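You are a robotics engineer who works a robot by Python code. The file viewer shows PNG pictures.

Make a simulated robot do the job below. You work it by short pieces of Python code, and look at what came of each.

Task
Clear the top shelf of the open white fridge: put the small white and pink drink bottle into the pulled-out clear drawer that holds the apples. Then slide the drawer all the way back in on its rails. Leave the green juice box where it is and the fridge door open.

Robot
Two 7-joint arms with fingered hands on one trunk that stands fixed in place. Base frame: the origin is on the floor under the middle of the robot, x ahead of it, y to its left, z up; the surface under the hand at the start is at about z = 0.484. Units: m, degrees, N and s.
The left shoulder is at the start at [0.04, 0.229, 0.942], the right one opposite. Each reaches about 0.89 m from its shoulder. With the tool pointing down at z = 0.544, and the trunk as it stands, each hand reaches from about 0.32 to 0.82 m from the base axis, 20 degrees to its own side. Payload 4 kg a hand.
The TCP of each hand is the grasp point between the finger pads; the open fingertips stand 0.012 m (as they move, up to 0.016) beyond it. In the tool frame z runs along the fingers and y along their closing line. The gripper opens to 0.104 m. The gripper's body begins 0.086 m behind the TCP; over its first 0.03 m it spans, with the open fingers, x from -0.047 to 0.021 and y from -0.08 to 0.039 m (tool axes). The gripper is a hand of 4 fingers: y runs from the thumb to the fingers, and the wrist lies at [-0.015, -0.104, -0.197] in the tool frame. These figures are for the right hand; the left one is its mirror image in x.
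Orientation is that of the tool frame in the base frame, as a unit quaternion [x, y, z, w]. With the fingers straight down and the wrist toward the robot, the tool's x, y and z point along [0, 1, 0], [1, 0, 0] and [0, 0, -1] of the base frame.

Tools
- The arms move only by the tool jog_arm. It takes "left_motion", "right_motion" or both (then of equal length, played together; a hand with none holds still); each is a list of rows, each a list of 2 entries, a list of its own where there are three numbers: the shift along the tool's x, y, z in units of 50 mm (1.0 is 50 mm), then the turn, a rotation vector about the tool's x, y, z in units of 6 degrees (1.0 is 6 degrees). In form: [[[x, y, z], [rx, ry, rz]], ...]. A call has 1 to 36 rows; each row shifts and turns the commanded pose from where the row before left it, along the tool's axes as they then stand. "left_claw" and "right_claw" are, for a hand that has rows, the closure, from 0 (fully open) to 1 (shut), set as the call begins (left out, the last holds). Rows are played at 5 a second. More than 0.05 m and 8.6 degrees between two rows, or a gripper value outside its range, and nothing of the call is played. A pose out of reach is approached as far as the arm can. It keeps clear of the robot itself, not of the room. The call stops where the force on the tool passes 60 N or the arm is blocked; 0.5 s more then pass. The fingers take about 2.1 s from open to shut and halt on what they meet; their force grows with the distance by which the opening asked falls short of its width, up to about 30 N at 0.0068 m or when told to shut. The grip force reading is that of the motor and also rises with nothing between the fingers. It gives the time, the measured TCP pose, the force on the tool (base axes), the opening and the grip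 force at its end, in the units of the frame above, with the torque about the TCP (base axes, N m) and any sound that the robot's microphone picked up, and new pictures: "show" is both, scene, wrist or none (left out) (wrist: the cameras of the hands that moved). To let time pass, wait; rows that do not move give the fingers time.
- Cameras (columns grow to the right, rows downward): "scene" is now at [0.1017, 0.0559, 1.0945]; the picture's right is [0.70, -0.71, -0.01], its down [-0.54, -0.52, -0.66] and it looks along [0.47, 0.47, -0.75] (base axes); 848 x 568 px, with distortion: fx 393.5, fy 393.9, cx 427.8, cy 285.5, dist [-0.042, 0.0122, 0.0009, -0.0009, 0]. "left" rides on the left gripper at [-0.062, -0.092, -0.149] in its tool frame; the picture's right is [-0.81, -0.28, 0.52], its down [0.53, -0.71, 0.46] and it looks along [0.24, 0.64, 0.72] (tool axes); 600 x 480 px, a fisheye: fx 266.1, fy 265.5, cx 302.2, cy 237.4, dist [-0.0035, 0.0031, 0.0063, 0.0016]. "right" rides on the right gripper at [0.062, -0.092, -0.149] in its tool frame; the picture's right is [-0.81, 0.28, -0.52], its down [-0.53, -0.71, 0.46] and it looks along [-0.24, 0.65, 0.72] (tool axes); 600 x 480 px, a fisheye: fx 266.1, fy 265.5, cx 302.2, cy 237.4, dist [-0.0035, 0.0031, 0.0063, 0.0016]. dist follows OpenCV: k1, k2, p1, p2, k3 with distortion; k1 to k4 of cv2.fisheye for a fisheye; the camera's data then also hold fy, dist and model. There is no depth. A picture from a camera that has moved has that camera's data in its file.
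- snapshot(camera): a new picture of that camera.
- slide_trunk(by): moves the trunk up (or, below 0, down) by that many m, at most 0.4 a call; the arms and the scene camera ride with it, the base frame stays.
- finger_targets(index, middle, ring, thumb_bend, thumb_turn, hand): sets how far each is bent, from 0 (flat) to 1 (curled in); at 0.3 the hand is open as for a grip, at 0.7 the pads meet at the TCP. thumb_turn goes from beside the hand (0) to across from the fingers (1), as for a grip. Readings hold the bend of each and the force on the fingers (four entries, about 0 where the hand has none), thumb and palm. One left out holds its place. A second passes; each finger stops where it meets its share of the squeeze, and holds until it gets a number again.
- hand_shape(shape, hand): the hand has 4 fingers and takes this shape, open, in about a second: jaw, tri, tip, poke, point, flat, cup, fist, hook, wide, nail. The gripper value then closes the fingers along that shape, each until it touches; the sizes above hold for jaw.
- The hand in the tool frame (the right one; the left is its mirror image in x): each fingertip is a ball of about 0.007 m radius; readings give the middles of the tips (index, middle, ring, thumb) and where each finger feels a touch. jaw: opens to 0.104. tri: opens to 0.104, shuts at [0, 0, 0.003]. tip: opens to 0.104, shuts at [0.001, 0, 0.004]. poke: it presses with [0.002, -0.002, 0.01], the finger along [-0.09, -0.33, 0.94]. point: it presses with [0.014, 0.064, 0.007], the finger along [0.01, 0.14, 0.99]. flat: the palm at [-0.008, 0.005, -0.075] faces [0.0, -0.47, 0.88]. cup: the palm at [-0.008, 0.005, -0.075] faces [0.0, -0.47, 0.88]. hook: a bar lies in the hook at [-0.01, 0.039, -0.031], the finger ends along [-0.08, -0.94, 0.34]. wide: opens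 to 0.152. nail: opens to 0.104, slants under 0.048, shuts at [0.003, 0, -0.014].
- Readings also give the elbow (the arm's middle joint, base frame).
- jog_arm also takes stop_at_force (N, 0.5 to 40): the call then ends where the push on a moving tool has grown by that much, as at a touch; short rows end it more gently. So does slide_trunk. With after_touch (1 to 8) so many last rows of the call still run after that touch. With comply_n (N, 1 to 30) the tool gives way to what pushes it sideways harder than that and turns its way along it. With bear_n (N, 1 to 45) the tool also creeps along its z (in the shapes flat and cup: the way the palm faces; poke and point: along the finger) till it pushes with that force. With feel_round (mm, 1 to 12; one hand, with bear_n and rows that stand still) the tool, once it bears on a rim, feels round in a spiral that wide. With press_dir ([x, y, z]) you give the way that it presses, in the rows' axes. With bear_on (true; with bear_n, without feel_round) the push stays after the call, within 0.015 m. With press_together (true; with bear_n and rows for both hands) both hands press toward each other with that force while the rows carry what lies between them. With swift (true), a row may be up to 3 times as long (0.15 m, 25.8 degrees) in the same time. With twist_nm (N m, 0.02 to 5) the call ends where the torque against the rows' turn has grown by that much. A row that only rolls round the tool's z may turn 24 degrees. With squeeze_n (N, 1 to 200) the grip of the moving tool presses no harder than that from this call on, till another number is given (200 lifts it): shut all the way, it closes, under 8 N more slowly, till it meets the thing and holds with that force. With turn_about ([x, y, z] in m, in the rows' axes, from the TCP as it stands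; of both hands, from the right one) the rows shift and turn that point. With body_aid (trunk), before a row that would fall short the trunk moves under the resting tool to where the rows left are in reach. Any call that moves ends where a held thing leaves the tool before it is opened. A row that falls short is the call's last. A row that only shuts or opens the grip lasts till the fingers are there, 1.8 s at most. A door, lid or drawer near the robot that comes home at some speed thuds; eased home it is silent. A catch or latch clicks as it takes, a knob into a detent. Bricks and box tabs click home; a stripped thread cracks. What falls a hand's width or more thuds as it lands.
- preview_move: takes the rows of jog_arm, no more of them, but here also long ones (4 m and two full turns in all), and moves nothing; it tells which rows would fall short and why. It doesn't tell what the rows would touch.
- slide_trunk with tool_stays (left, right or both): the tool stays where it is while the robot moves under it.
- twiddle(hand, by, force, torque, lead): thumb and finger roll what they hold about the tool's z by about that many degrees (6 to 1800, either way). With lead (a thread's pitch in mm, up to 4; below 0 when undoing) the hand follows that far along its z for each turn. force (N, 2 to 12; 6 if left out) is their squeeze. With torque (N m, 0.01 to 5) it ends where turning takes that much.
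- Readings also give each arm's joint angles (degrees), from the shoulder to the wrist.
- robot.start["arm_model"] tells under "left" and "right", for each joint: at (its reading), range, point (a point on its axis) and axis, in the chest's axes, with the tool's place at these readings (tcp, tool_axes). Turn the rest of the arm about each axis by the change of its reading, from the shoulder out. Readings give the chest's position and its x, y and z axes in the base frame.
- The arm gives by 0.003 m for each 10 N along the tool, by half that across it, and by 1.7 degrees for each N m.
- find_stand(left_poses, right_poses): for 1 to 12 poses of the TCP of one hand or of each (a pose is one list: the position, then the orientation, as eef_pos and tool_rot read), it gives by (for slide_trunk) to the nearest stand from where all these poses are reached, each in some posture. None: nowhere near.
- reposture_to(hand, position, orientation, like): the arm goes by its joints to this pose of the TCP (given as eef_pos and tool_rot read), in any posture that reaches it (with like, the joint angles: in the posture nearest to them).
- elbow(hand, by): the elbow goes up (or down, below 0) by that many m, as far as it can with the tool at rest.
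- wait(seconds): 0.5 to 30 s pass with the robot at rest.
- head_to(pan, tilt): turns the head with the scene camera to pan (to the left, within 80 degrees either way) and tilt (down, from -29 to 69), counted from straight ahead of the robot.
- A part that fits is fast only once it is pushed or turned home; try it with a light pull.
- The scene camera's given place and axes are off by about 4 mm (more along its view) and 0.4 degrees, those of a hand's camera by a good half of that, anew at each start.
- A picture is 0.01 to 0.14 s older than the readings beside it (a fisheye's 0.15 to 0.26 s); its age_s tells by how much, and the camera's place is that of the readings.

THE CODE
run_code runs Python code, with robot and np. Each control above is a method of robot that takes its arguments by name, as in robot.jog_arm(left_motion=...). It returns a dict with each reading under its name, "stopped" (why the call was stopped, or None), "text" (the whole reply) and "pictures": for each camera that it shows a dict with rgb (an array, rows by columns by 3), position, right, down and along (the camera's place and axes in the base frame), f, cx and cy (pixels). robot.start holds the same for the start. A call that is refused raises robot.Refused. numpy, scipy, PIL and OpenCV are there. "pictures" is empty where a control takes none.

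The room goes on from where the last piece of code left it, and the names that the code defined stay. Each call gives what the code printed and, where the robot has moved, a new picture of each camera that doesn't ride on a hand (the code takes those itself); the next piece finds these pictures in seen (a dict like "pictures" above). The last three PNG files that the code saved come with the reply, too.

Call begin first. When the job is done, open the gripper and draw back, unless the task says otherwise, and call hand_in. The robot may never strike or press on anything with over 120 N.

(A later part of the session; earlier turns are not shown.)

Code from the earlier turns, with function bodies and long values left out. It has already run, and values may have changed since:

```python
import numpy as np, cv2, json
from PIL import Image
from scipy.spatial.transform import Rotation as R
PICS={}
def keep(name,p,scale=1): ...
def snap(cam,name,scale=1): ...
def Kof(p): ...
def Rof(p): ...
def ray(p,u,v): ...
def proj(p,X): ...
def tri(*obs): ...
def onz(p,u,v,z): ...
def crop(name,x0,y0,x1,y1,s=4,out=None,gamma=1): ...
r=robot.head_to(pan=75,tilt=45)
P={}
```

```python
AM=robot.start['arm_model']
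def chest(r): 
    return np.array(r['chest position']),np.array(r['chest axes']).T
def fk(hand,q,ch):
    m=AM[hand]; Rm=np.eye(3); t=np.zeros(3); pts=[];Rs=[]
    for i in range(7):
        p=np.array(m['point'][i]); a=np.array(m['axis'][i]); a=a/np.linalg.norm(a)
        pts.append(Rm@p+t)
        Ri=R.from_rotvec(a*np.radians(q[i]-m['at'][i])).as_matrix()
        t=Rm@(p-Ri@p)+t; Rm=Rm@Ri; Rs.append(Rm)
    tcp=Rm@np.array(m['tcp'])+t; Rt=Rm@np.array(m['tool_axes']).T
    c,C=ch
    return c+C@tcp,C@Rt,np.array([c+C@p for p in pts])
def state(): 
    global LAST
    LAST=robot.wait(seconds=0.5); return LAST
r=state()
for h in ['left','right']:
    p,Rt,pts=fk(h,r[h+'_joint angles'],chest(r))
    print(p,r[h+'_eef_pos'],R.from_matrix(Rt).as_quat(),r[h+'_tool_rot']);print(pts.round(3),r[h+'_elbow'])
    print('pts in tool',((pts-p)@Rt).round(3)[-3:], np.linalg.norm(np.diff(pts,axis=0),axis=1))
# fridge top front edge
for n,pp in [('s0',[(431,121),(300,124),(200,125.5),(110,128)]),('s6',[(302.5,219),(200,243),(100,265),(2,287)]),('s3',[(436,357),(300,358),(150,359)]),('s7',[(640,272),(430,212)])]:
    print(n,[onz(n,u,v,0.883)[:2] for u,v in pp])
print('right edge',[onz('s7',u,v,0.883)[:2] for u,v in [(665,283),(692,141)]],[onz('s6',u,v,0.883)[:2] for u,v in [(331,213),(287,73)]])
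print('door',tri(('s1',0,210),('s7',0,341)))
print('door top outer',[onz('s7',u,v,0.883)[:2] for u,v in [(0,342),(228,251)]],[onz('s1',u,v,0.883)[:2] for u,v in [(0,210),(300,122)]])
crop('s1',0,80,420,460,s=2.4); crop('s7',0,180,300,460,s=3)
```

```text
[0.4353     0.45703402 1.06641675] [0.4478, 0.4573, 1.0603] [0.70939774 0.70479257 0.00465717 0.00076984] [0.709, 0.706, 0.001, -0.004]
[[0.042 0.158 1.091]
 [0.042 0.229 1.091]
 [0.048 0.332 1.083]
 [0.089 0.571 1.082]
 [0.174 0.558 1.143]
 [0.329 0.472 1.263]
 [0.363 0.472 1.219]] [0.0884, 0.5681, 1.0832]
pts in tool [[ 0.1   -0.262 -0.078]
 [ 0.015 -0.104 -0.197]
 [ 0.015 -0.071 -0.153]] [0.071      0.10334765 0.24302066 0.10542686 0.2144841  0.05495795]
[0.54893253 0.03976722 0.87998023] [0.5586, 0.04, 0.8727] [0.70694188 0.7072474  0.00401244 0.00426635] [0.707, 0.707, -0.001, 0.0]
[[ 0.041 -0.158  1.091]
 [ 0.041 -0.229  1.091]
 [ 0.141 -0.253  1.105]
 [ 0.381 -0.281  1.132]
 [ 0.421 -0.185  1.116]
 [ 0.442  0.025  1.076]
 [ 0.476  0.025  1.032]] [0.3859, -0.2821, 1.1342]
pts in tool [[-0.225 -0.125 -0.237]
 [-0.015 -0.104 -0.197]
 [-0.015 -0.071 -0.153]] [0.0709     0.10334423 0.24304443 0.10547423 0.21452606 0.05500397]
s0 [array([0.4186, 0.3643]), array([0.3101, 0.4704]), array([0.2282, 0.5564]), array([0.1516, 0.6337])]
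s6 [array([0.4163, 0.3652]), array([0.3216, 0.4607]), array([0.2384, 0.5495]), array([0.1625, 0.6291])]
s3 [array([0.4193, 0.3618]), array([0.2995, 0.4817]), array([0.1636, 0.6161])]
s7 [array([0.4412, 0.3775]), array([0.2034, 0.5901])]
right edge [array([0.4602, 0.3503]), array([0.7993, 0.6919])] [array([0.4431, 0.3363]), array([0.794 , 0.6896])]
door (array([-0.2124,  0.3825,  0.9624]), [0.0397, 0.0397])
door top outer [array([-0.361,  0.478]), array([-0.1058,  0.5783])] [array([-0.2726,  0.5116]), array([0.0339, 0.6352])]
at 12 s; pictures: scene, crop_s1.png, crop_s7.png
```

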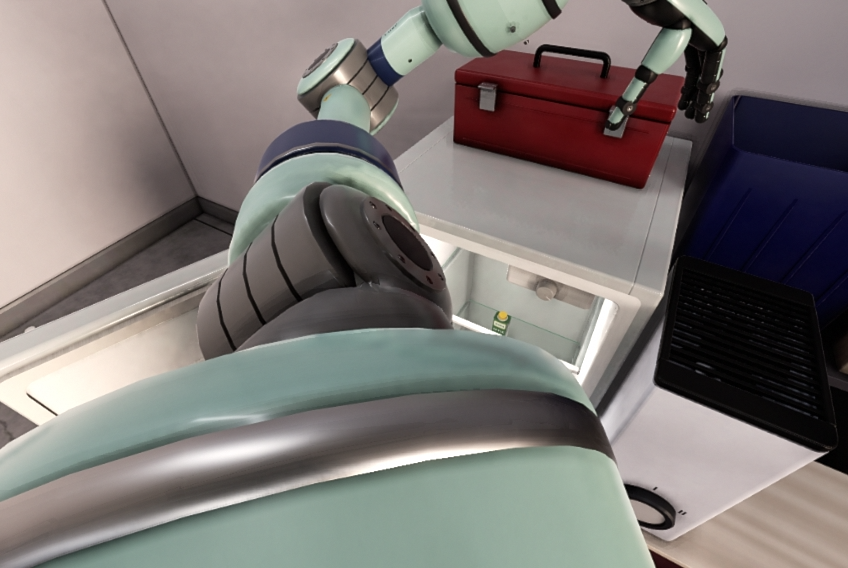

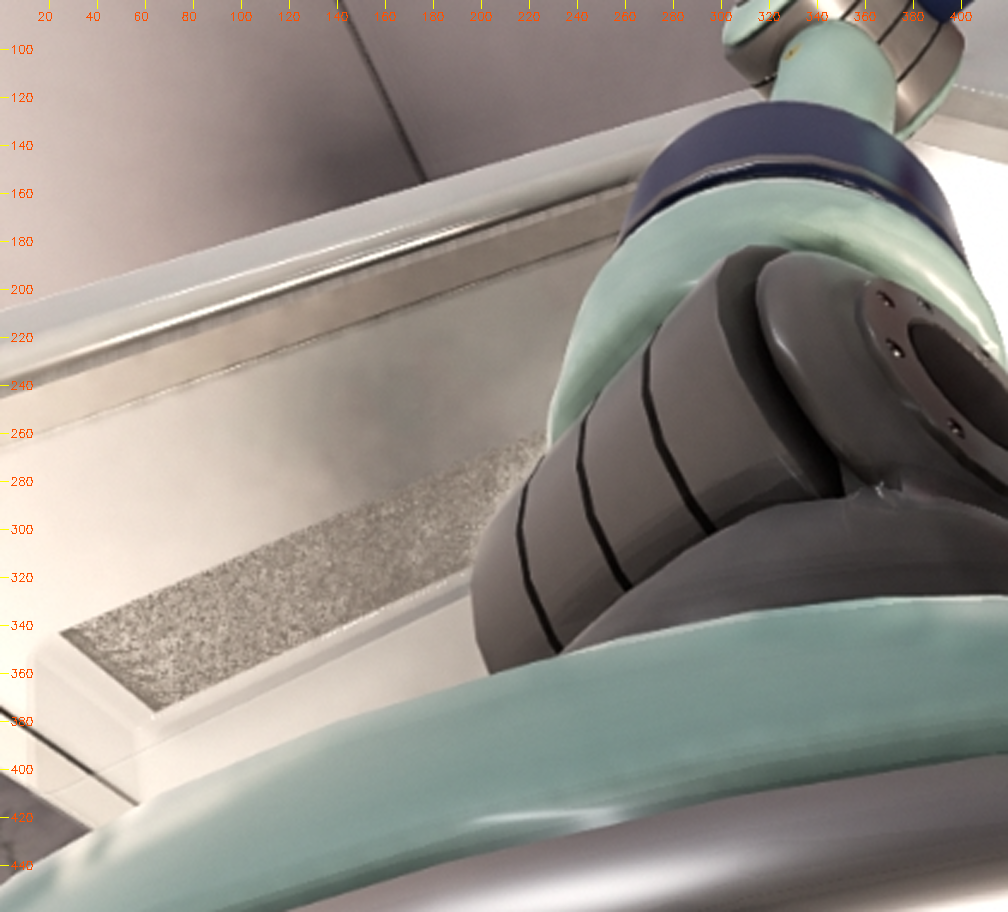

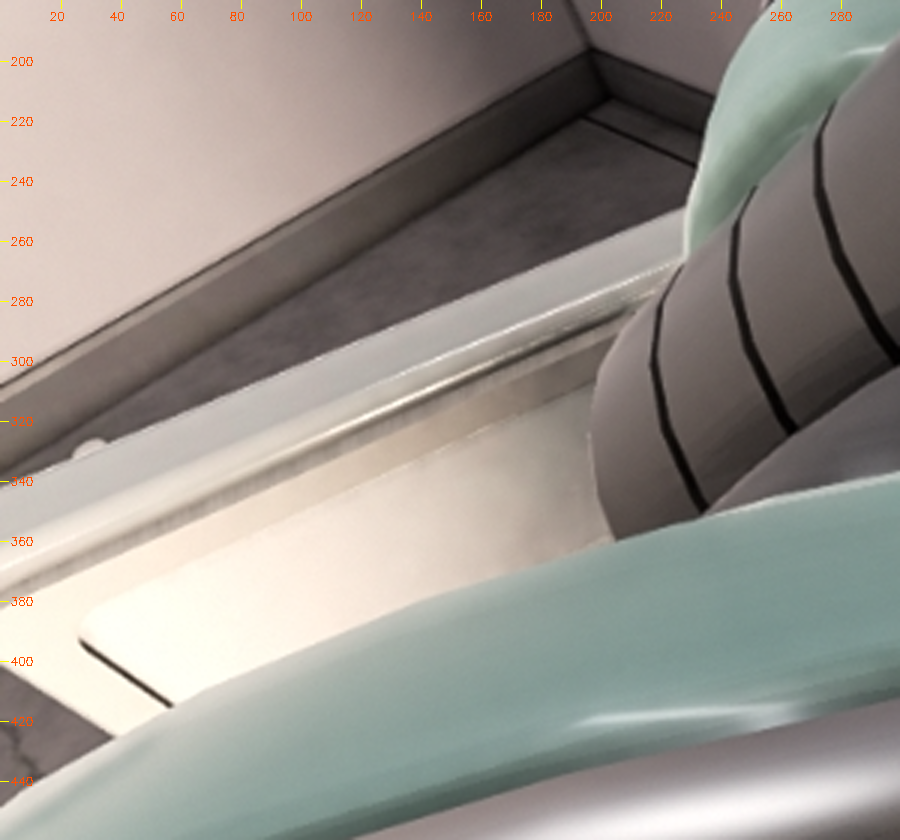

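```python
from scipy.optimize import least_squares
s2_=np.sqrt(.5)
F=np.array([[s2_,-s2_,0],[s2_,s2_,0],[0,0,1.]])  # fridge(u,v,z)->base
def B(p): return F@np.array(p,float)
def U(p): return (np.array(p,float)@F).round(4)
def triU(*o):
    X,e=tri(*o); return U(X),e
def pose(r,h): return np.array(r[h+'_eef_pos']),R.from_quat(r[h+'_tool_rot']).as_matrix()
def rows_for(p0,R0,way,ds=0.03,da=6):
    rows=[];p=p0.copy();Rc=R0.copy()
    for p1,R1 in way:
        rv=R.from_matrix(Rc.T@R1).as_rotvec(); dp=np.array(p1)-p
        n=max(1,int(np.ceil(max(np.linalg.norm(dp)/ds,np.degrees(np.linalg.norm(rv))/da))))
        dR=R.from_rotvec(rv/n).as_matrix()
        for i in range(n):
            rows.append([list(map(float,Rc.T@dp/n/0.05)),list(map(float,np.degrees(rv/n)/6))]); Rc=Rc@dR
        p=np.array(p1,float)
    return rows
def rep(r,h='left'):
    p,Rt=pose(r,h)
    print('t',r['t'],'stop',r['stopped'],'uvz',U(p),'F',U(r[h+'_force']).round(1),'T',r[h+'_torque'],'w',r[h+'_gripper_width'],'gf',r[h+'_grip_force'],'ff',r[h+'_finger forces'],'\n  q',r[h+'_joint angles'],'elb',U(r[h+'_elbow']),'chest z',r['chest position'][2],'axes uvz',(F.T@Rt).T.round(2).tolist())
    ex=[l for l in r['text'].split('\n') if not (l.startswith(('left_','right_','t:','trunk travel','chest','head pan')))]
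    if ex: print('  ',ex)
def go(way,h='left',ds=0.03,da=6,**kw):
    global LAST
    p0,R0=pose(LAST,h); rows=rows_for(p0,R0,way,ds,da)
    for i in range(0,len(rows),36):
        LAST=robot.jog_arm(**{h+'_motion':rows[i:i+36]},**kw)
        if LAST['stopped']: break
    rep(LAST,h); return LAST
def prev(way,h='left',ds=0.03,da=6):
    p0,R0=pose(LAST,h); rows=rows_for(p0,R0,way,ds,da)
    x=robot.preview_move(**{h+'_motion':rows[:36]}); print(len(rows),x['text']); return x
def ik(h,p,Rt,q0,ch,elbow=None,w=0.02):
    rg=np.array(AM[h]['range'],float); q0=np.clip(np.array(q0,float),rg[:,0]+1,rg[:,1]-1)
    def f(q):
        pp,RR,pts=fk(h,q,ch)
        e=[(pp-p)*10,R.from_matrix(RR@Rt.T).as_rotvec()*3,(q-q0)*2e-5]
        if elbow is not None: e.append((pts[3]-elbow)*w)
        return np.concatenate(e)
    s=least_squares(f,q0,bounds=(rg[:,0],rg[:,1]),x_scale=50)
    return s.x,np.linalg.norm(s.fun[:6])
def chz(z): return (np.array([0.013,0,z]),np.array([[0.9999,0,-0.0138],[0,1,0],[0.0138,0,0.9999]]).T)
def Rhand(yaw,pitch,roll=0):
    # left handshake pose in the fridge frame: z along u, y along v, x down; yaw left, pitch down
    R0=np.array([[0,0,-1.],[0,1,0],[1,0,0]]).T
    return F@R.from_euler('ZYX',[yaw,pitch,roll],degrees=True).as_matrix()@R0
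CAMP=np.array([-0.062,-0.092,-0.149]); CAMA=np.array([0.24,0.64,0.72])
r=state(); rep(r)
for yaw,pitch,roll,tc,zc in [(-30,45,0,(0.42,0.2,0.95),1.29),(-30,20,0,(0.5,0.15,0.7),1.15),(-30,10,0,(0.73,0.125,0.66),1.05),(-30,80,0,(0.52,0.1,0.2),0.85)]:
    Rt=Rhand(yaw,pitch,roll)
    for el in [(0.1,0.25,zc-0.3),(0.2,0.45,zc)]:
      for q0 in [[0,30,0,90,80,-60,0],[0,30,0,90,-80,60,0],[0,30,0,90,0,60,0],[0,30,0,90,0,-60,0]]:
        q,e=ik('left',B(tc),Rt,q0,chz(zc),B(el))
        pts=fk('left',q,chz(zc))[2]
        if e<0.02: print(tc,q.round(),round(e,3),'elb',U(pts[3]).round(2),'wr',U(pts[5]).round(2))
```

```text
t 12.3 stop None uvz [0.64   0.0067 1.0603] F [1.7 0.3 0.3] T [0.03, -0.02, -0.04] w 0.1036 gf 0.1 ff [0.0, 0.0, 0.1, 0.0, 0.0, 0.0] 
  q [40.0, 84.2, -5.0, 113.4, 83.7, -90.1, 23.3] elb [0.4642 0.3392 1.0832] chest z 1.0911 axes uvz [[0.71, 0.7, 0.01], [0.7, -0.71, -0.0], [0.0, 0.01, -1.0]]
(0.5, 0.15, 0.7) [-44.  -5.  18. 115.  99.  32.  -2.] 0.0 elb [0.02 0.27 0.88] wr [0.28 0.15 0.75]
(0.5, 0.15, 0.7) [-45.  -1.  15. 115. 101.  37.  -1.] 0.0 elb [0.03 0.29 0.89] wr [0.28 0.15 0.75]
(0.5, 0.15, 0.7) [-35. -23.  35. 115. -87. -12. 172.] 0.0 elb [-0.01  0.17  0.87] wr [0.28 0.15 0.75]
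(0.5, 0.15, 0.7) [-45.  40. -17. 115. 118.  79.  16.] 0.0 elb [0.22 0.4  0.94] wr [0.28 0.15 0.75]
(0.5, 0.15, 0.7) [-44.  42. -19. 115. 119.  81.  17.] 0.0 elb [0.23 0.41 0.94] wr [0.28 0.15 0.75]
(0.5, 0.15, 0.7) [-36. -23.  35. 115. -87. -12. 172.] 0.0 elb [-0.01  0.17  0.87] wr [0.28 0.15 0.75]
(0.73, 0.125, 0.66) [-13.  10.  29.  96. 120.  26. -19.] 0.0 elb [0.21 0.22 0.72] wr [0.51 0.13 0.68]
(0.73, 0.125, 0.66) [   5.  -10.   56.   96. -164.    9. -122.] 0.0 elb [0.2  0.08 0.71] wr [0.51 0.13 0.68]
(0.73, 0.125, 0.66) [-15.  12.  26.  96. 120.  29. -16.] 0.0 elb [0.21 0.24 0.72] wr [0.51 0.13 0.68]
(0.73, 0.125, 0.66) [-11.   6.  33.  96. -58. -22. 154.] 0.0 elb [0.2  0.2  0.71] wr [0.51 0.13 0.68]
(0.73, 0.125, 0.66) [-20.  53. -13.  96. 133.  66.  19.] 0.0 elb [0.35 0.36 0.84] wr [0.51 0.13 0.68]
(0.73, 0.125, 0.66) [   5.  -10.   56.   96. -164.    9. -122.] 0.0 elb [0.2  0.08 0.71] wr [0.51 0.13 0.68]
(0.73, 0.125, 0.66) [-20.  54. -15.  96. 134.  66.  20.] 0.0 elb [0.35 0.36 0.84] wr [0.51 0.13 0.68]
(0.73, 0.125, 0.66) [-18.  20.  19.  96. -60. -36. 172.] 0.0 elb [0.23 0.27 0.74] wr [0.51 0.13 0.68]
(0.52, 0.1, 0.2) [-14.   6.  10.  86. -32. -72. 110.] 0.0 elb [0.18 0.2  0.51] wr [0.43 0.03 0.39]
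(0.52, 0.1, 0.2) [  15.   50.  -71.   86. -164.   80.  -13.] 0.0 elb [0.42 0.26 0.62] wr [0.43 0.03 0.39]
(0.52, 0.1, 0.2) [-14.   5.  10.  86. 147.  71. -70.] 0.0 elb [0.18 0.19 0.51] wr [0.43 0.03 0.39]
(0.52, 0.1, 0.2) [-13.   4.  11.  86. -33. -71. 109.] 0.0 elb [0.18 0.19 0.51] wr [0.43 0.03 0.39]
(0.52, 0.1, 0.2) [ -7.  38. -33.  86.  -3. -83. 145.] 0.0 elb [0.32 0.28 0.57] wr [0.43 0.03 0.39]
(0.52, 0.1, 0.2) [  15.   50.  -71.   86. -164.   80.  -13.] 0.0 elb [0.42 0.26 0.62] wr [0.43 0.03 0.39]
(0.52, 0.1, 0.2) [-13.  24. -13.  86. 164.  80. -50.] 0.0 elb [0.26 0.26 0.54] wr [0.43 0.03 0.39]
(0.52, 0.1, 0.2) [ -8.  36. -30.  86.  -4. -83. 143.] 0.0 elb [0.32 0.28 0.56] wr [0.43 0.03 0.39]
at 12 s; pictures: scene
```

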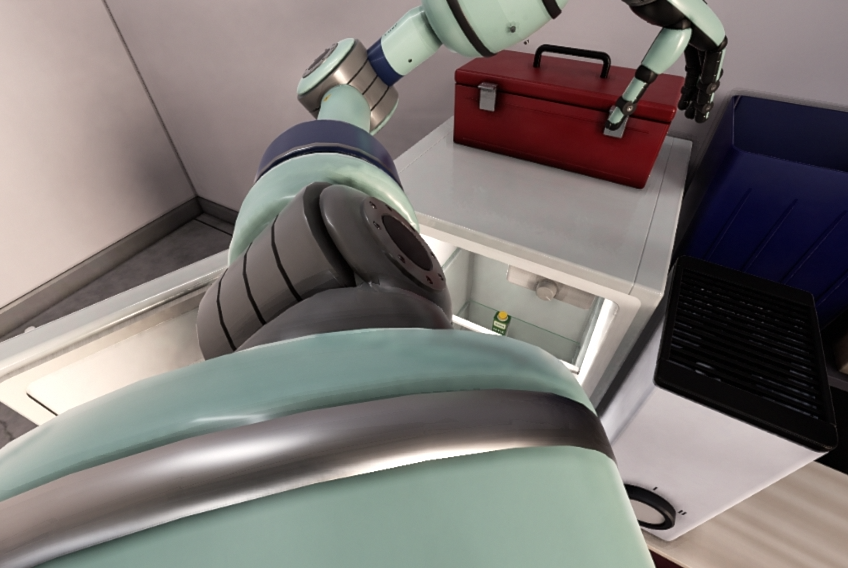

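```python
LAST=robot.slide_trunk(by=0.19); rep(LAST)
ch=chest(LAST)
Rt=Rhand(-30,15,0); tc=B((0.52,0.17,1.0))
qT,e=ik('left',tc,Rt,[-45,30,0,115,110,60,5],ch,B((0.15,0.40,1.1))); print(qT.round(),e)
q0=np.array(LAST['left_joint angles'])
for s in np.linspace(0,1,11):
    p,RR,pts=fk('left',q0+(qT-q0)*s,ch); print(round(s,1),'tcp',U(p).round(2),'wr',U(pts[5]).round(2),'el',U(pts[3]).round(2),'base tcp',p.round(2))
print(LAST['right_eef_pos'])
```

```text
t 15.3 stop None uvz [0.6417 0.0059 1.2503] F [-0.1 -0.4  0.5] T [-0.02, 0.0, 0.01] w 0.1036 gf 0.0 ff [0.1, 0.0, 0.0, 0.0, 0.0, 0.0] 
  q [38.2, 85.2, -3.7, 113.7, 84.3, -89.3, 23.4] elb [0.4622 0.3458 1.277 ] chest z 1.2824 axes uvz [[0.71, 0.7, 0.01], [0.7, -0.71, -0.01], [0.0, 0.01, -1.0]]
[-63.  27.  15. 142. 124.  64.  -3.] 2.6636771981545997e-06
0.0 tcp [0.63 0.02 1.26] wr [0.57 0.1  1.45] el [0.47 0.34 1.28] base tcp [0.44 0.46 1.26]
0.1 tcp [ 0.6  -0.06  1.21] wr [0.57 0.07 1.39] el [0.47 0.33 1.24] base tcp [0.47 0.38 1.21]
0.2 tcp [ 0.56 -0.12  1.18] wr [0.57 0.05 1.32] el [0.47 0.32 1.2 ] base tcp [0.48 0.31 1.18]
0.3 tcp [ 0.52 -0.16  1.16] wr [0.55 0.04 1.26] el [0.45 0.32 1.16] base tcp [0.48 0.25 1.16]
0.4 tcp [ 0.49 -0.18  1.16] wr [0.53 0.04 1.2 ] el [0.43 0.33 1.12] base tcp [0.47 0.23 1.16]
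0.5 tcp [ 0.49 -0.17  1.16] wr [0.5  0.05 1.15] el [0.39 0.34 1.09] base tcp [0.47 0.23 1.16]
0.6 tcp [ 0.51 -0.15  1.15] wr [0.46 0.07 1.1 ] el [0.34 0.36 1.07] base tcp [0.46 0.25 1.15]
0.7 tcp [ 0.53 -0.1   1.12] wr [0.42 0.09 1.07] el [0.29 0.38 1.06] base tcp [0.44 0.3  1.12]
0.8 tcp [ 0.55 -0.03  1.08] wr [0.38 0.12 1.05] el [0.24 0.4  1.07] base tcp [0.41 0.37 1.08]
0.9 tcp [0.55 0.06 1.04] wr [0.34 0.15 1.04] el [0.18 0.42 1.09] base tcp [0.34 0.43 1.04]
1.0 tcp [0.52 0.17 1.  ] wr [0.3  0.18 1.04] el [0.13 0.43 1.12] base tcp [0.25 0.49 1.  ]
[0.56, 0.0409, 1.0625]
at 15 s; pictures: scene
```

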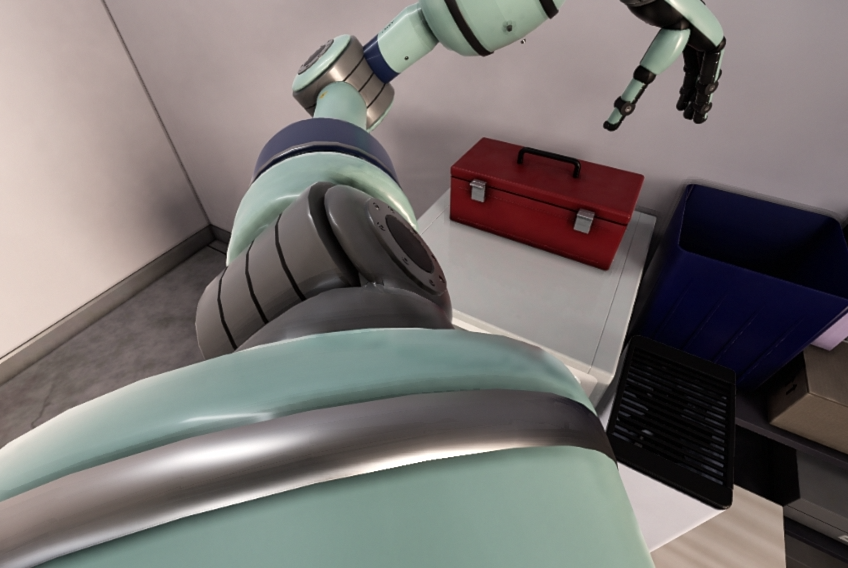

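```python
r=robot.head_to(pan=-40,tilt=45); keep('s8',r['pictures']['scene'])
r=robot.head_to(pan=-10,tilt=45); keep('s9',r['pictures']['scene']); LAST=r
print(onz('s2',576,318,0),onz('s5',637,480,0),onz('s6',613,492,0))
print(tri(('s5',833,347),('s6',757,399)),tri(('s2',725,156),('s6',757,399)))
print('purifier TFR',tri(('s5',497,140),('s6',484,240),('s0',652,192)))
```

```text
[ 0.5515 -0.3435  0.    ] [ 0.5616 -0.348   0.    ] [ 0.5627 -0.3406  0.    ]
(array([ 0.5438, -0.3191,  0.6761]), [0.0008, 0.0008]) (array([ 0.5613, -0.3344,  0.6524]), [0.0001, 0.0001])
purifier TFR (array([0.5057, 0.1311, 0.8582]), [0.0024, 0.0006, 0.0028])
at 19 s; pictures: scene, s8.png, s9.png
```

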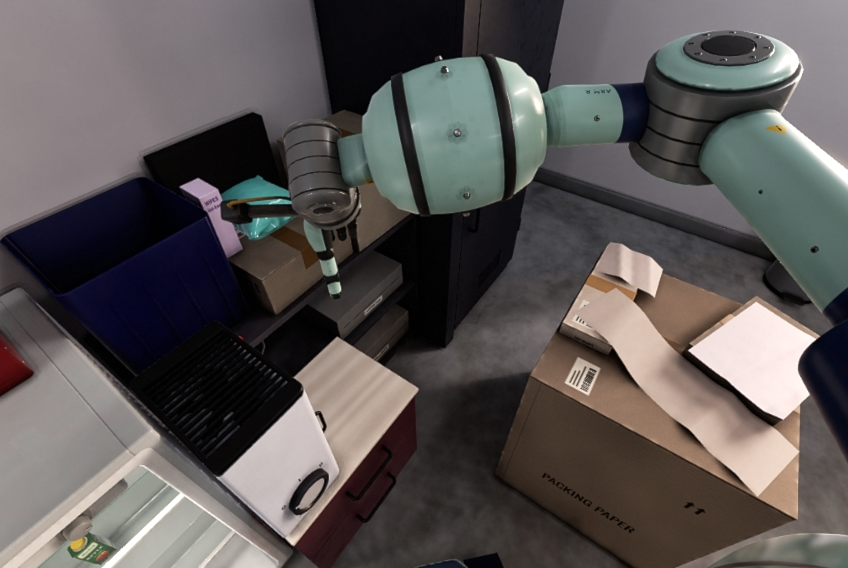

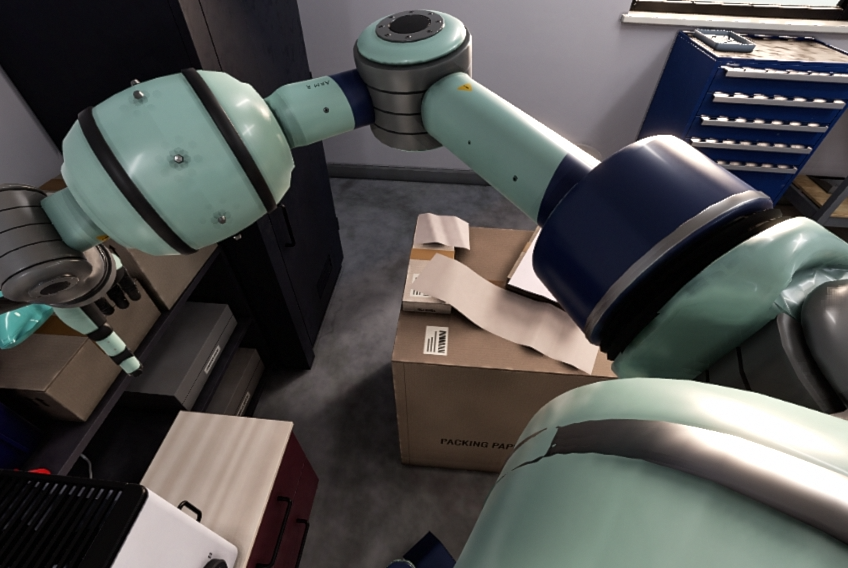

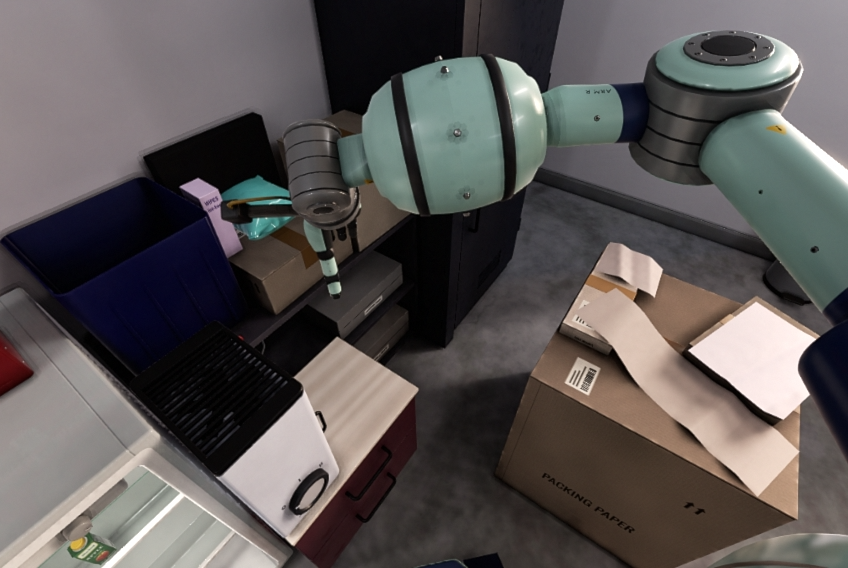

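```python
p,Rr=pose(LAST,'right')
go([(np.array([0.54,-0.13,1.25]),Rr)],h='right'); print(LAST['right_elbow'],LAST['right_eef_pos'])
Rt=Rhand(-30,15,0); tc=B((0.53,0.17,0.99))
qT,e=ik('left',tc,Rt,qT,chest(LAST),B((0.15,0.40,1.1))); print(qT.round(),e)
q0=np.array(LAST['left_joint angles'])
qM=q0+(qT-q0)*0.5
pM,RM,_=fk('left',qM,chest(LAST))
LAST=robot.reposture_to(hand='left',position=pM.tolist(),orientation=R.from_matrix(RM).as_quat().tolist(),like=qM.tolist()); rep(LAST)
```

```text
t 21.9 stop None uvz [ 0.2872 -0.4716  1.2496] F [ 0.6 -0.4 -0.4] T [-0.01, 0.01, -0.02] w 0.1038 gf 0.0 ff [0.0, 0.1, 0.0, 0.1, 0.0, 0.0] 
  q [114.9, 41.3, -90.4, 112.3, -102.3, 85.5, -108.6] elb [-0.1003 -0.5148  1.4028] chest z 1.2823 axes uvz [[0.71, 0.71, -0.0], [0.71, -0.71, -0.0], [-0.0, -0.0, -1.0]]
   ["right joints allow a turn about the tool's z of: [140.0, -50.0]"]
[0.2931, -0.4349, 1.4028] [0.5365, -0.1304, 1.2496]
[-61.  27.  15. 140. 125.  63.  -3.] 1.5873381325457119e-06
t 26.2 stop None uvz [ 0.5    -0.1732  1.1568] F [ 0.3 -0.  -0.1] T [0.02, 0.0, 0.04] w 0.1039 gf 0.1 ff [0.1, 0.0, 0.0, 0.1, 0.0, 0.0] 
  q [4.7, 88.2, -29.6, 128.8, 84.2, 23.4, 42.7] elb [0.4545 0.3569 1.26  ] chest z 1.2826 axes uvz [[0.59, 0.01, -0.81], [0.72, -0.47, 0.51], [-0.38, -0.88, -0.29]]
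at 26 s; pictures: scene
```

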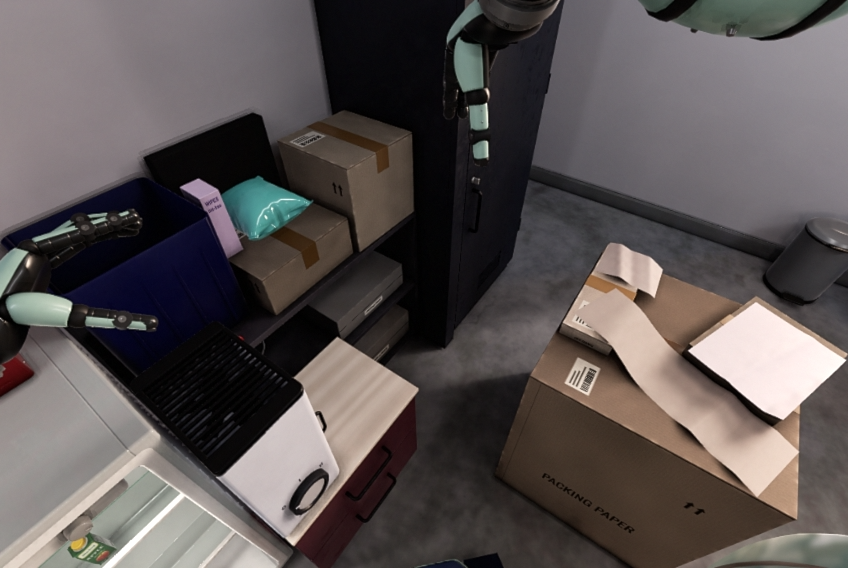

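```python
def repo(p,Rt,q,h='left'):
    global LAST
    LAST=robot.reposture_to(hand=h,position=list(map(float,p)),orientation=R.from_matrix(Rt).as_quat().tolist(),like=list(map(float,q))); rep(LAST,h)
def pathshow(q0,q1,ch,n=6):
    for s in np.linspace(0,1,n):
        p,RR,pts=fk('left',np.array(q0)+(np.array(q1)-q0)*s,ch); print(round(s,1),'tcp',U(p).round(2),'wr',U(pts[5]).round(2),'el',U(pts[3]).round(2))
pathshow(LAST['left_joint angles'],qT,chest(LAST))
repo(B((0.53,0.17,1.0)),Rhand(-30,15,0),qT)
r=robot.head_to(pan=55,tilt=50); keep('s10',r['pictures']['scene']); LAST=r
snap('left','l2',1.5)
```

```text
0.0 tcp [ 0.49 -0.16  1.16] wr [0.5  0.06 1.15] el [0.46 0.35 1.26]
0.2 tcp [ 0.48 -0.17  1.16] wr [0.46 0.05 1.11] el [0.44 0.36 1.19]
0.4 tcp [ 0.5  -0.13  1.15] wr [0.42 0.06 1.07] el [0.39 0.37 1.13]
0.6 tcp [ 0.54 -0.07  1.11] wr [0.38 0.08 1.05] el [0.31 0.39 1.09]
0.8 tcp [0.55 0.04 1.05] wr [0.35 0.12 1.03] el [0.23 0.41 1.08]
1.0 tcp [0.53 0.17 0.99] wr [0.31 0.18 1.03] el [0.13 0.42 1.11]
t 29.5 stop None uvz [0.5299 0.1713 0.9998] F [-0.6  0.9 -1.1] T [0.01, -0.02, 0.04] w 0.1039 gf 0.1 ff [0.0, 0.1, 0.0, 0.0, 0.0, 0.0] 
  q [-63.9, 25.4, 17.3, 142.4, 125.0, 62.0, -3.4] elb [0.1135 0.4321 1.1204] chest z 1.2817 axes uvz [[-0.23, 0.13, -0.96], [0.5, 0.87, -0.0], [0.84, -0.48, -0.26]]
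at 31 s; pictures: scene, s10.png, l2.png
```

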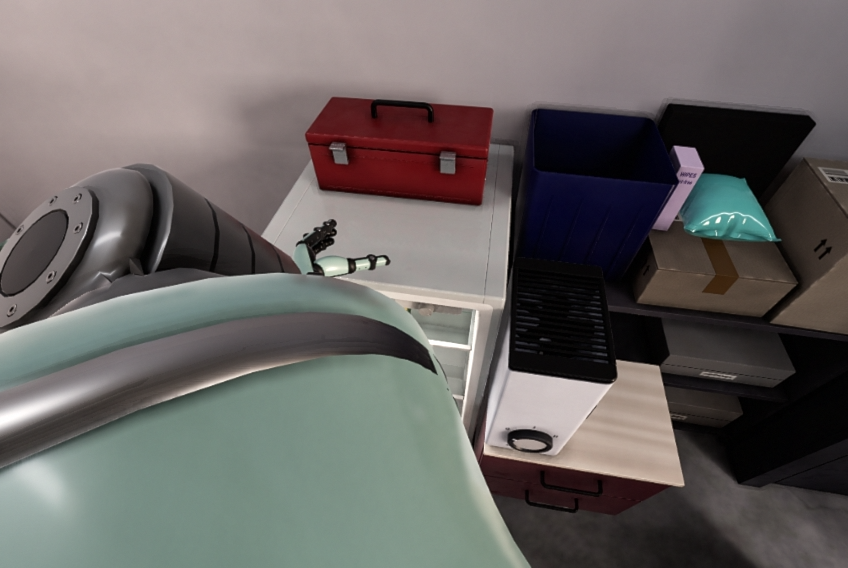

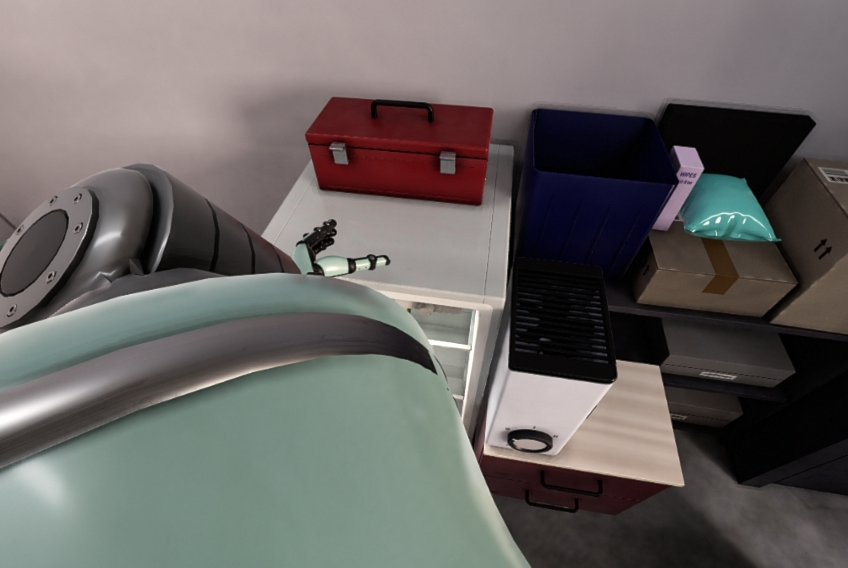

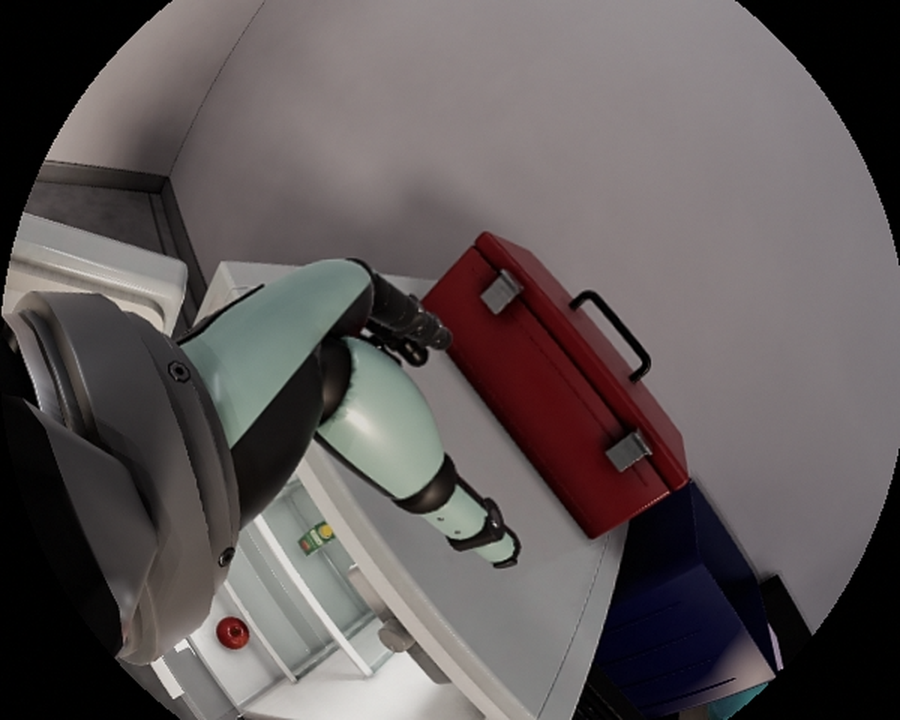

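```python
def virt(name,target,fov=70,W=900,H=720,up=(0,0,1),out=None,gamma=1):
    p=PICS[name]; a=B(target)-p['position']; a/=np.linalg.norm(a)
    rt=np.cross(a,B(up)); rt/=np.linalg.norm(rt); dn=np.cross(a,rt); f=W/2/np.tan(np.radians(fov/2))
    xx,yy=np.meshgrid(np.arange(W),np.arange(H))
    D=a+((xx-W/2)/f)[...,None]*rt+((yy-H/2)/f)[...,None]*dn
    uv=proj(p,p['position']+D.reshape(-1,3)).reshape(H,W,2).astype(np.float32)
    im=cv2.remap(p['rgb'],uv[...,0],uv[...,1],cv2.INTER_CUBIC)
    if gamma!=1: im=(255*(im/255.)**gamma).astype(np.uint8)
    out=out or 'v'+name
    PICS[out]=dict(rgb=im,position=p['position'],right=rt,down=dn,along=a,f=f,fy=f,cx=W/2,cy=H/2,dist=np.zeros(5),model='radial')
    im=im.copy()
    for x in range(50,W,50): cv2.line(im,(x,0),(x,8),(255,255,0),1); cv2.putText(im,str(x),(x-12,20),0,0.38,(255,80,0),1)
    for y in range(50,H,50): cv2.line(im,(0,y),(8,y),(255,255,0),1); cv2.putText(im,str(y),(10,y+4),0,0.38,(255,80,0),1)
    Image.fromarray(im).save(out+'.png')
way=[(B((0.47,0.15,0.93)),Rhand(-30,40,0)),(B((0.43,0.12,0.83)),Rhand(-30,70,0))]
q=LAST['left_joint angles']
for p,Rt in way:
    q,e=ik('left',p,Rt,q,chest(LAST),np.array(LAST['left_elbow'])); pts=fk('left',q,chest(LAST))[2]; print(q.round(),e,U(pts[3]),U(pts[5]),U(p+Rt@CAMP))
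prev(way)
```

```text
[-43. -23.  30. 144. 155.  43. -82.] 0.10055850867335409 [-0.0335  0.1864  1.0266] [0.2799 0.1403 1.0339] [0.3597 0.1075 1.0733]
[-40.  24.  -4. 137. 154.  99. -54.] 8.934669064627121e-06 [0.163  0.3525 1.0184] [0.3071 0.0704 1.0101] [0.3903 0.0367 0.9912]
11 left hand would fall short: row 3, 4 (row 3: joint 4 at its end (1 is at the shoulder); short by 0.017 m and 5.0 degrees; another posture of the arm reaches the last pose; with body_aid the robot looks for a place from which the rows are in reach)
left fingertips at the last pose, as now bent (base frame): [[0.212, 0.447, 0.829], [0.197, 0.444, 0.822], [0.18, 0.44, 0.82], [0.237, 0.332, 0.827]]
at 31 s; pictures: scene
```

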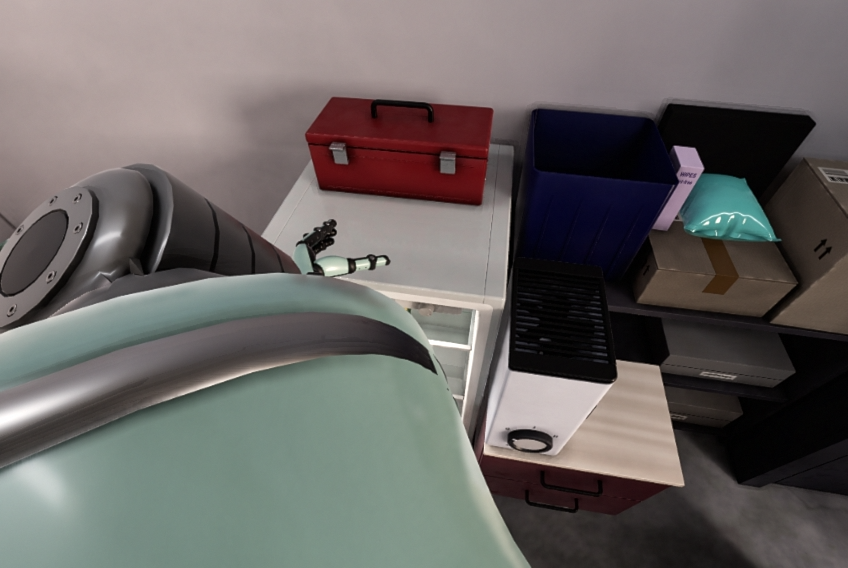

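```python
way=[(B((0.485,0.17,0.94)),Rhand(-30,18,0)),(B((0.45,0.15,0.83)),Rhand(-30,40,0))]
x=prev(way)
if 'fall short' not in x['text']:
    go(way); snap('left','l3',1.5)
    way=[(B((0.41,0.12,0.77)),Rhand(-30,70,0))]
    x=prev(way)
```

```text
7 every row is in reach
left fingertips at the last pose, as now bent (base frame): [[0.204, 0.482, 0.833], [0.194, 0.481, 0.819], [0.181, 0.478, 0.808], [0.23, 0.368, 0.828]]
t 33.3 stop None uvz [0.4529 0.15   0.8304] F [-0.1  0.4  0.1] T [-0.01, 0.02, -0.01] w 0.1039 gf 0.0 ff [0.0, 0.1, 0.1, 0.2, 0.0, 0.1] 
  q [-55.6, 19.9, -1.0, 128.5, 126.5, 66.3, -18.0] elb [0.0951 0.3949 1.0752] chest z 1.2817 axes uvz [[-0.55, 0.33, -0.77], [0.5, 0.86, 0.01], [0.66, -0.38, -0.64]]
   ["left joints allow a turn about the tool's z of: [240.0, -40.0]"]
6 every row is in reach
left fingertips at the last pose, as now bent (base frame): [[0.196, 0.431, 0.768], [0.181, 0.428, 0.761], [0.164, 0.424, 0.759], [0.221, 0.316, 0.767]]
at 33 s; pictures: scene, l3.png
```

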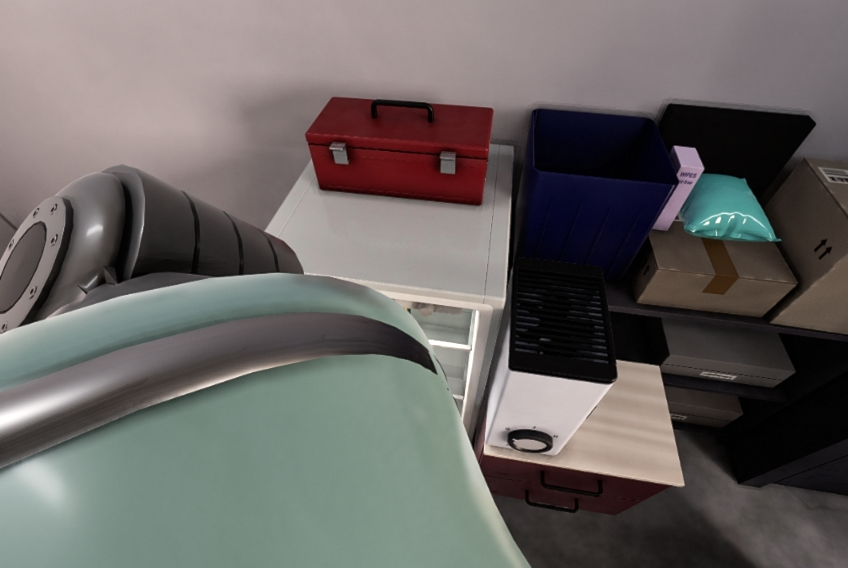

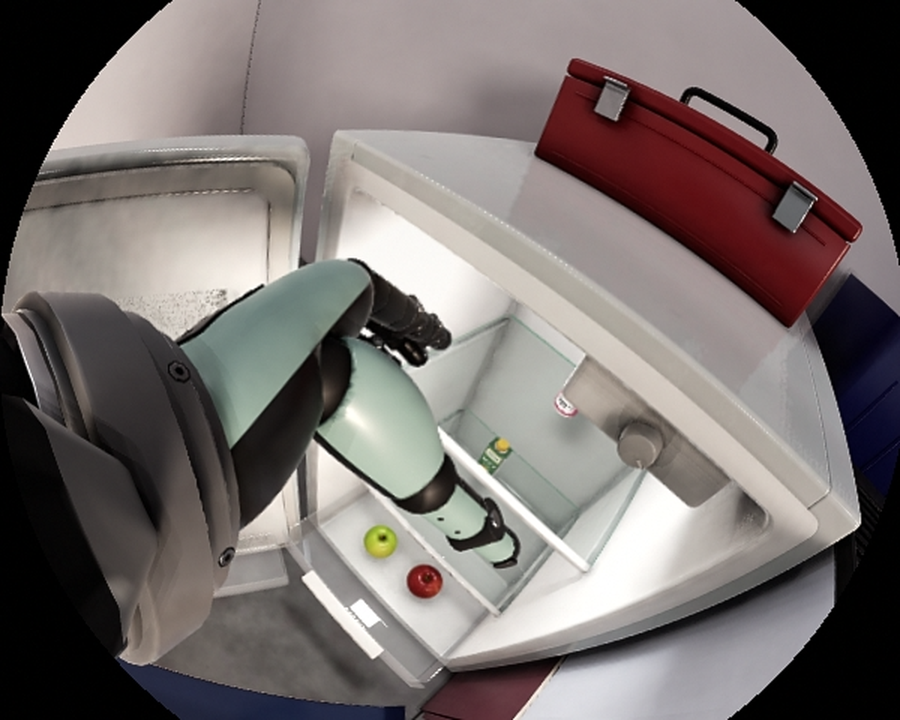

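```python
go(way); snap('left','l4',1.5)
way=[(B((0.46,0.17,0.72)),Rhand(-35,35,0)),(B((0.48,0.17,0.66)),Rhand(-35,20,0))]
x=prev(way)
q=LAST['left_joint angles']
for p,Rt in way:
    q,e=ik('left',p,Rt,q,chest(LAST),np.array(LAST['left_elbow'])); pts=fk('left',q,chest(LAST))[2]; print(q.round(),e,U(pts[3]),U(pts[5]),U(p+Rt@CAMP))
```

```text
t 35.5 stop None uvz [0.4089 0.1196 0.7681] F [-0.2 -0.4  0.5] T [0.0, -0.04, 0.03] w 0.1039 gf 0.1 ff [0.0, 0.0, 0.0, 0.1, 0.1, 0.0] 
  q [-42.2, 19.0, -7.1, 127.7, 148.0, 89.2, -47.9] elb [0.1278 0.3514 1.0196] chest z 1.2815 axes uvz [[-0.81, 0.47, -0.34], [0.5, 0.87, -0.0], [0.3, -0.17, -0.94]]
   ["left joints allow a turn about the tool's z of: [180.0, -60.0]"]
9 every row is in reach
left fingertips at the last pose, as now bent (base frame): [[0.214, 0.517, 0.666], [0.209, 0.517, 0.649], [0.199, 0.516, 0.635], [0.232, 0.401, 0.661]]
[-47.  20.  -4. 101. 111.  53.   6.] 2.023356408811775e-06 [0.1229 0.3662 1.0387] [0.2608 0.1821 0.8208] [0.3364 0.1442 0.8563]
[-32.  18. -11.  70.  85.  57.  44.] 4.465856878450688e-06 [0.1588 0.3104 0.9885] [0.2641 0.1937 0.7133] [0.3299 0.1628 0.7692]
at 36 s; pictures: scene, l4.png
```

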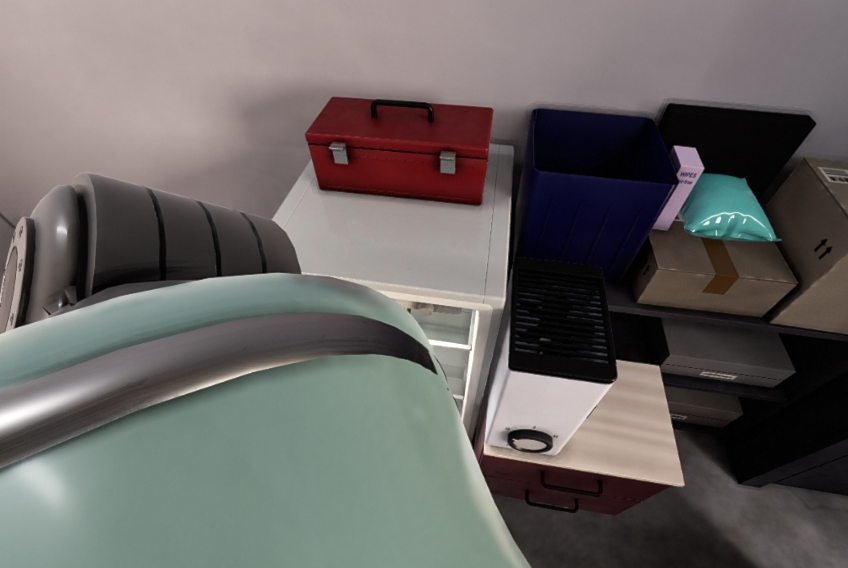

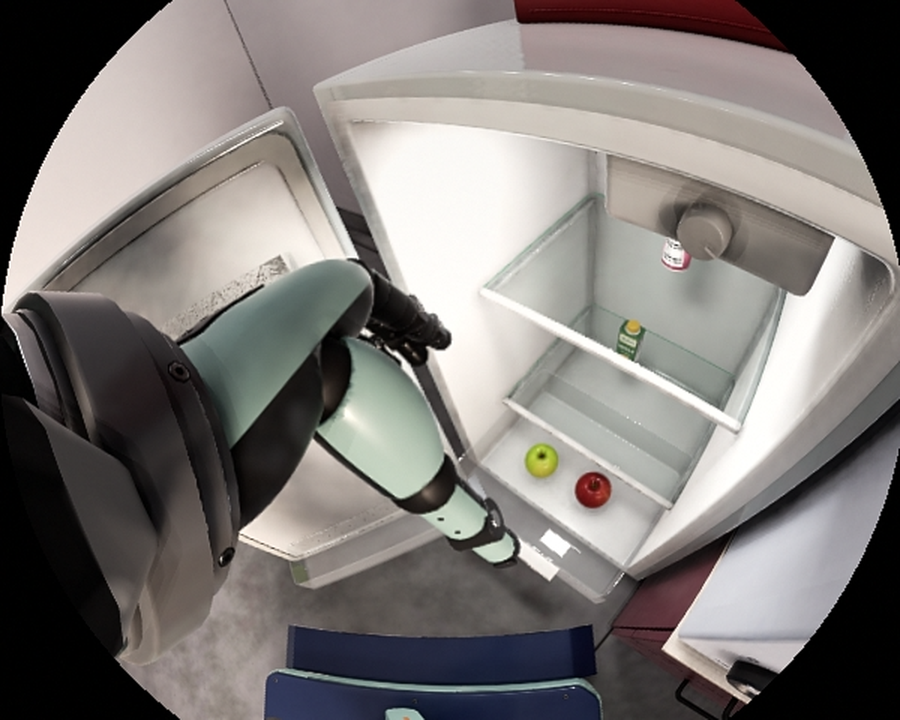

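```python
go(way); snap('left','l5',1.5)
virt('l5',(0.8,0.16,0.6),fov=80)
way=[(B((0.48,0.08,0.63)),Rhand(-25,20,0))]
x=prev(way)
if 'fall short' not in x['text']:
    go(way); snap('left','l6',1.5)
```

```text
t 37.7 stop None uvz [0.4805 0.1691 0.6606] F [-0.1  0.   0.6] T [0.02, 0.03, 0.07] w 0.1039 gf 0.0 ff [0.1, 0.0, 0.0, 0.0, 0.0, 0.1] 
  q [-33.0, 17.6, -10.1, 69.7, 83.3, 57.7, 45.5] elb [0.1505 0.3159 0.9896] chest z 1.2815 axes uvz [[-0.27, 0.19, -0.94], [0.57, 0.82, 0.0], [0.77, -0.54, -0.33]]
   ["left joints allow a turn about the tool's z of: [50.0, -210.0]"]
4 every row is in reach
left fingertips at the last pose, as now bent (base frame): [[0.267, 0.452, 0.635], [0.262, 0.451, 0.619], [0.252, 0.449, 0.604], [0.304, 0.341, 0.63]]
t 38.9 stop None uvz [0.4798 0.0805 0.6305] F [-0.5 -0.8  1. ] T [0.02, 0.02, -0.01] w 0.1039 gf 0.1 ff [0.1, 0.1, 0.0, 0.0, 0.0, 0.0] 
  q [-19.2, 5.9, -10.3, 59.4, 86.2, 64.0, 37.3] elb [0.1509 0.2162 0.9485] chest z 1.2818 axes uvz [[-0.31, 0.15, -0.94], [0.42, 0.91, 0.0], [0.85, -0.39, -0.35]]
   ["left joints allow a turn about the tool's z of: [40.0, -80.0]"]
at 39 s; pictures: scene, l5.png, vl5.png, l6.png
```

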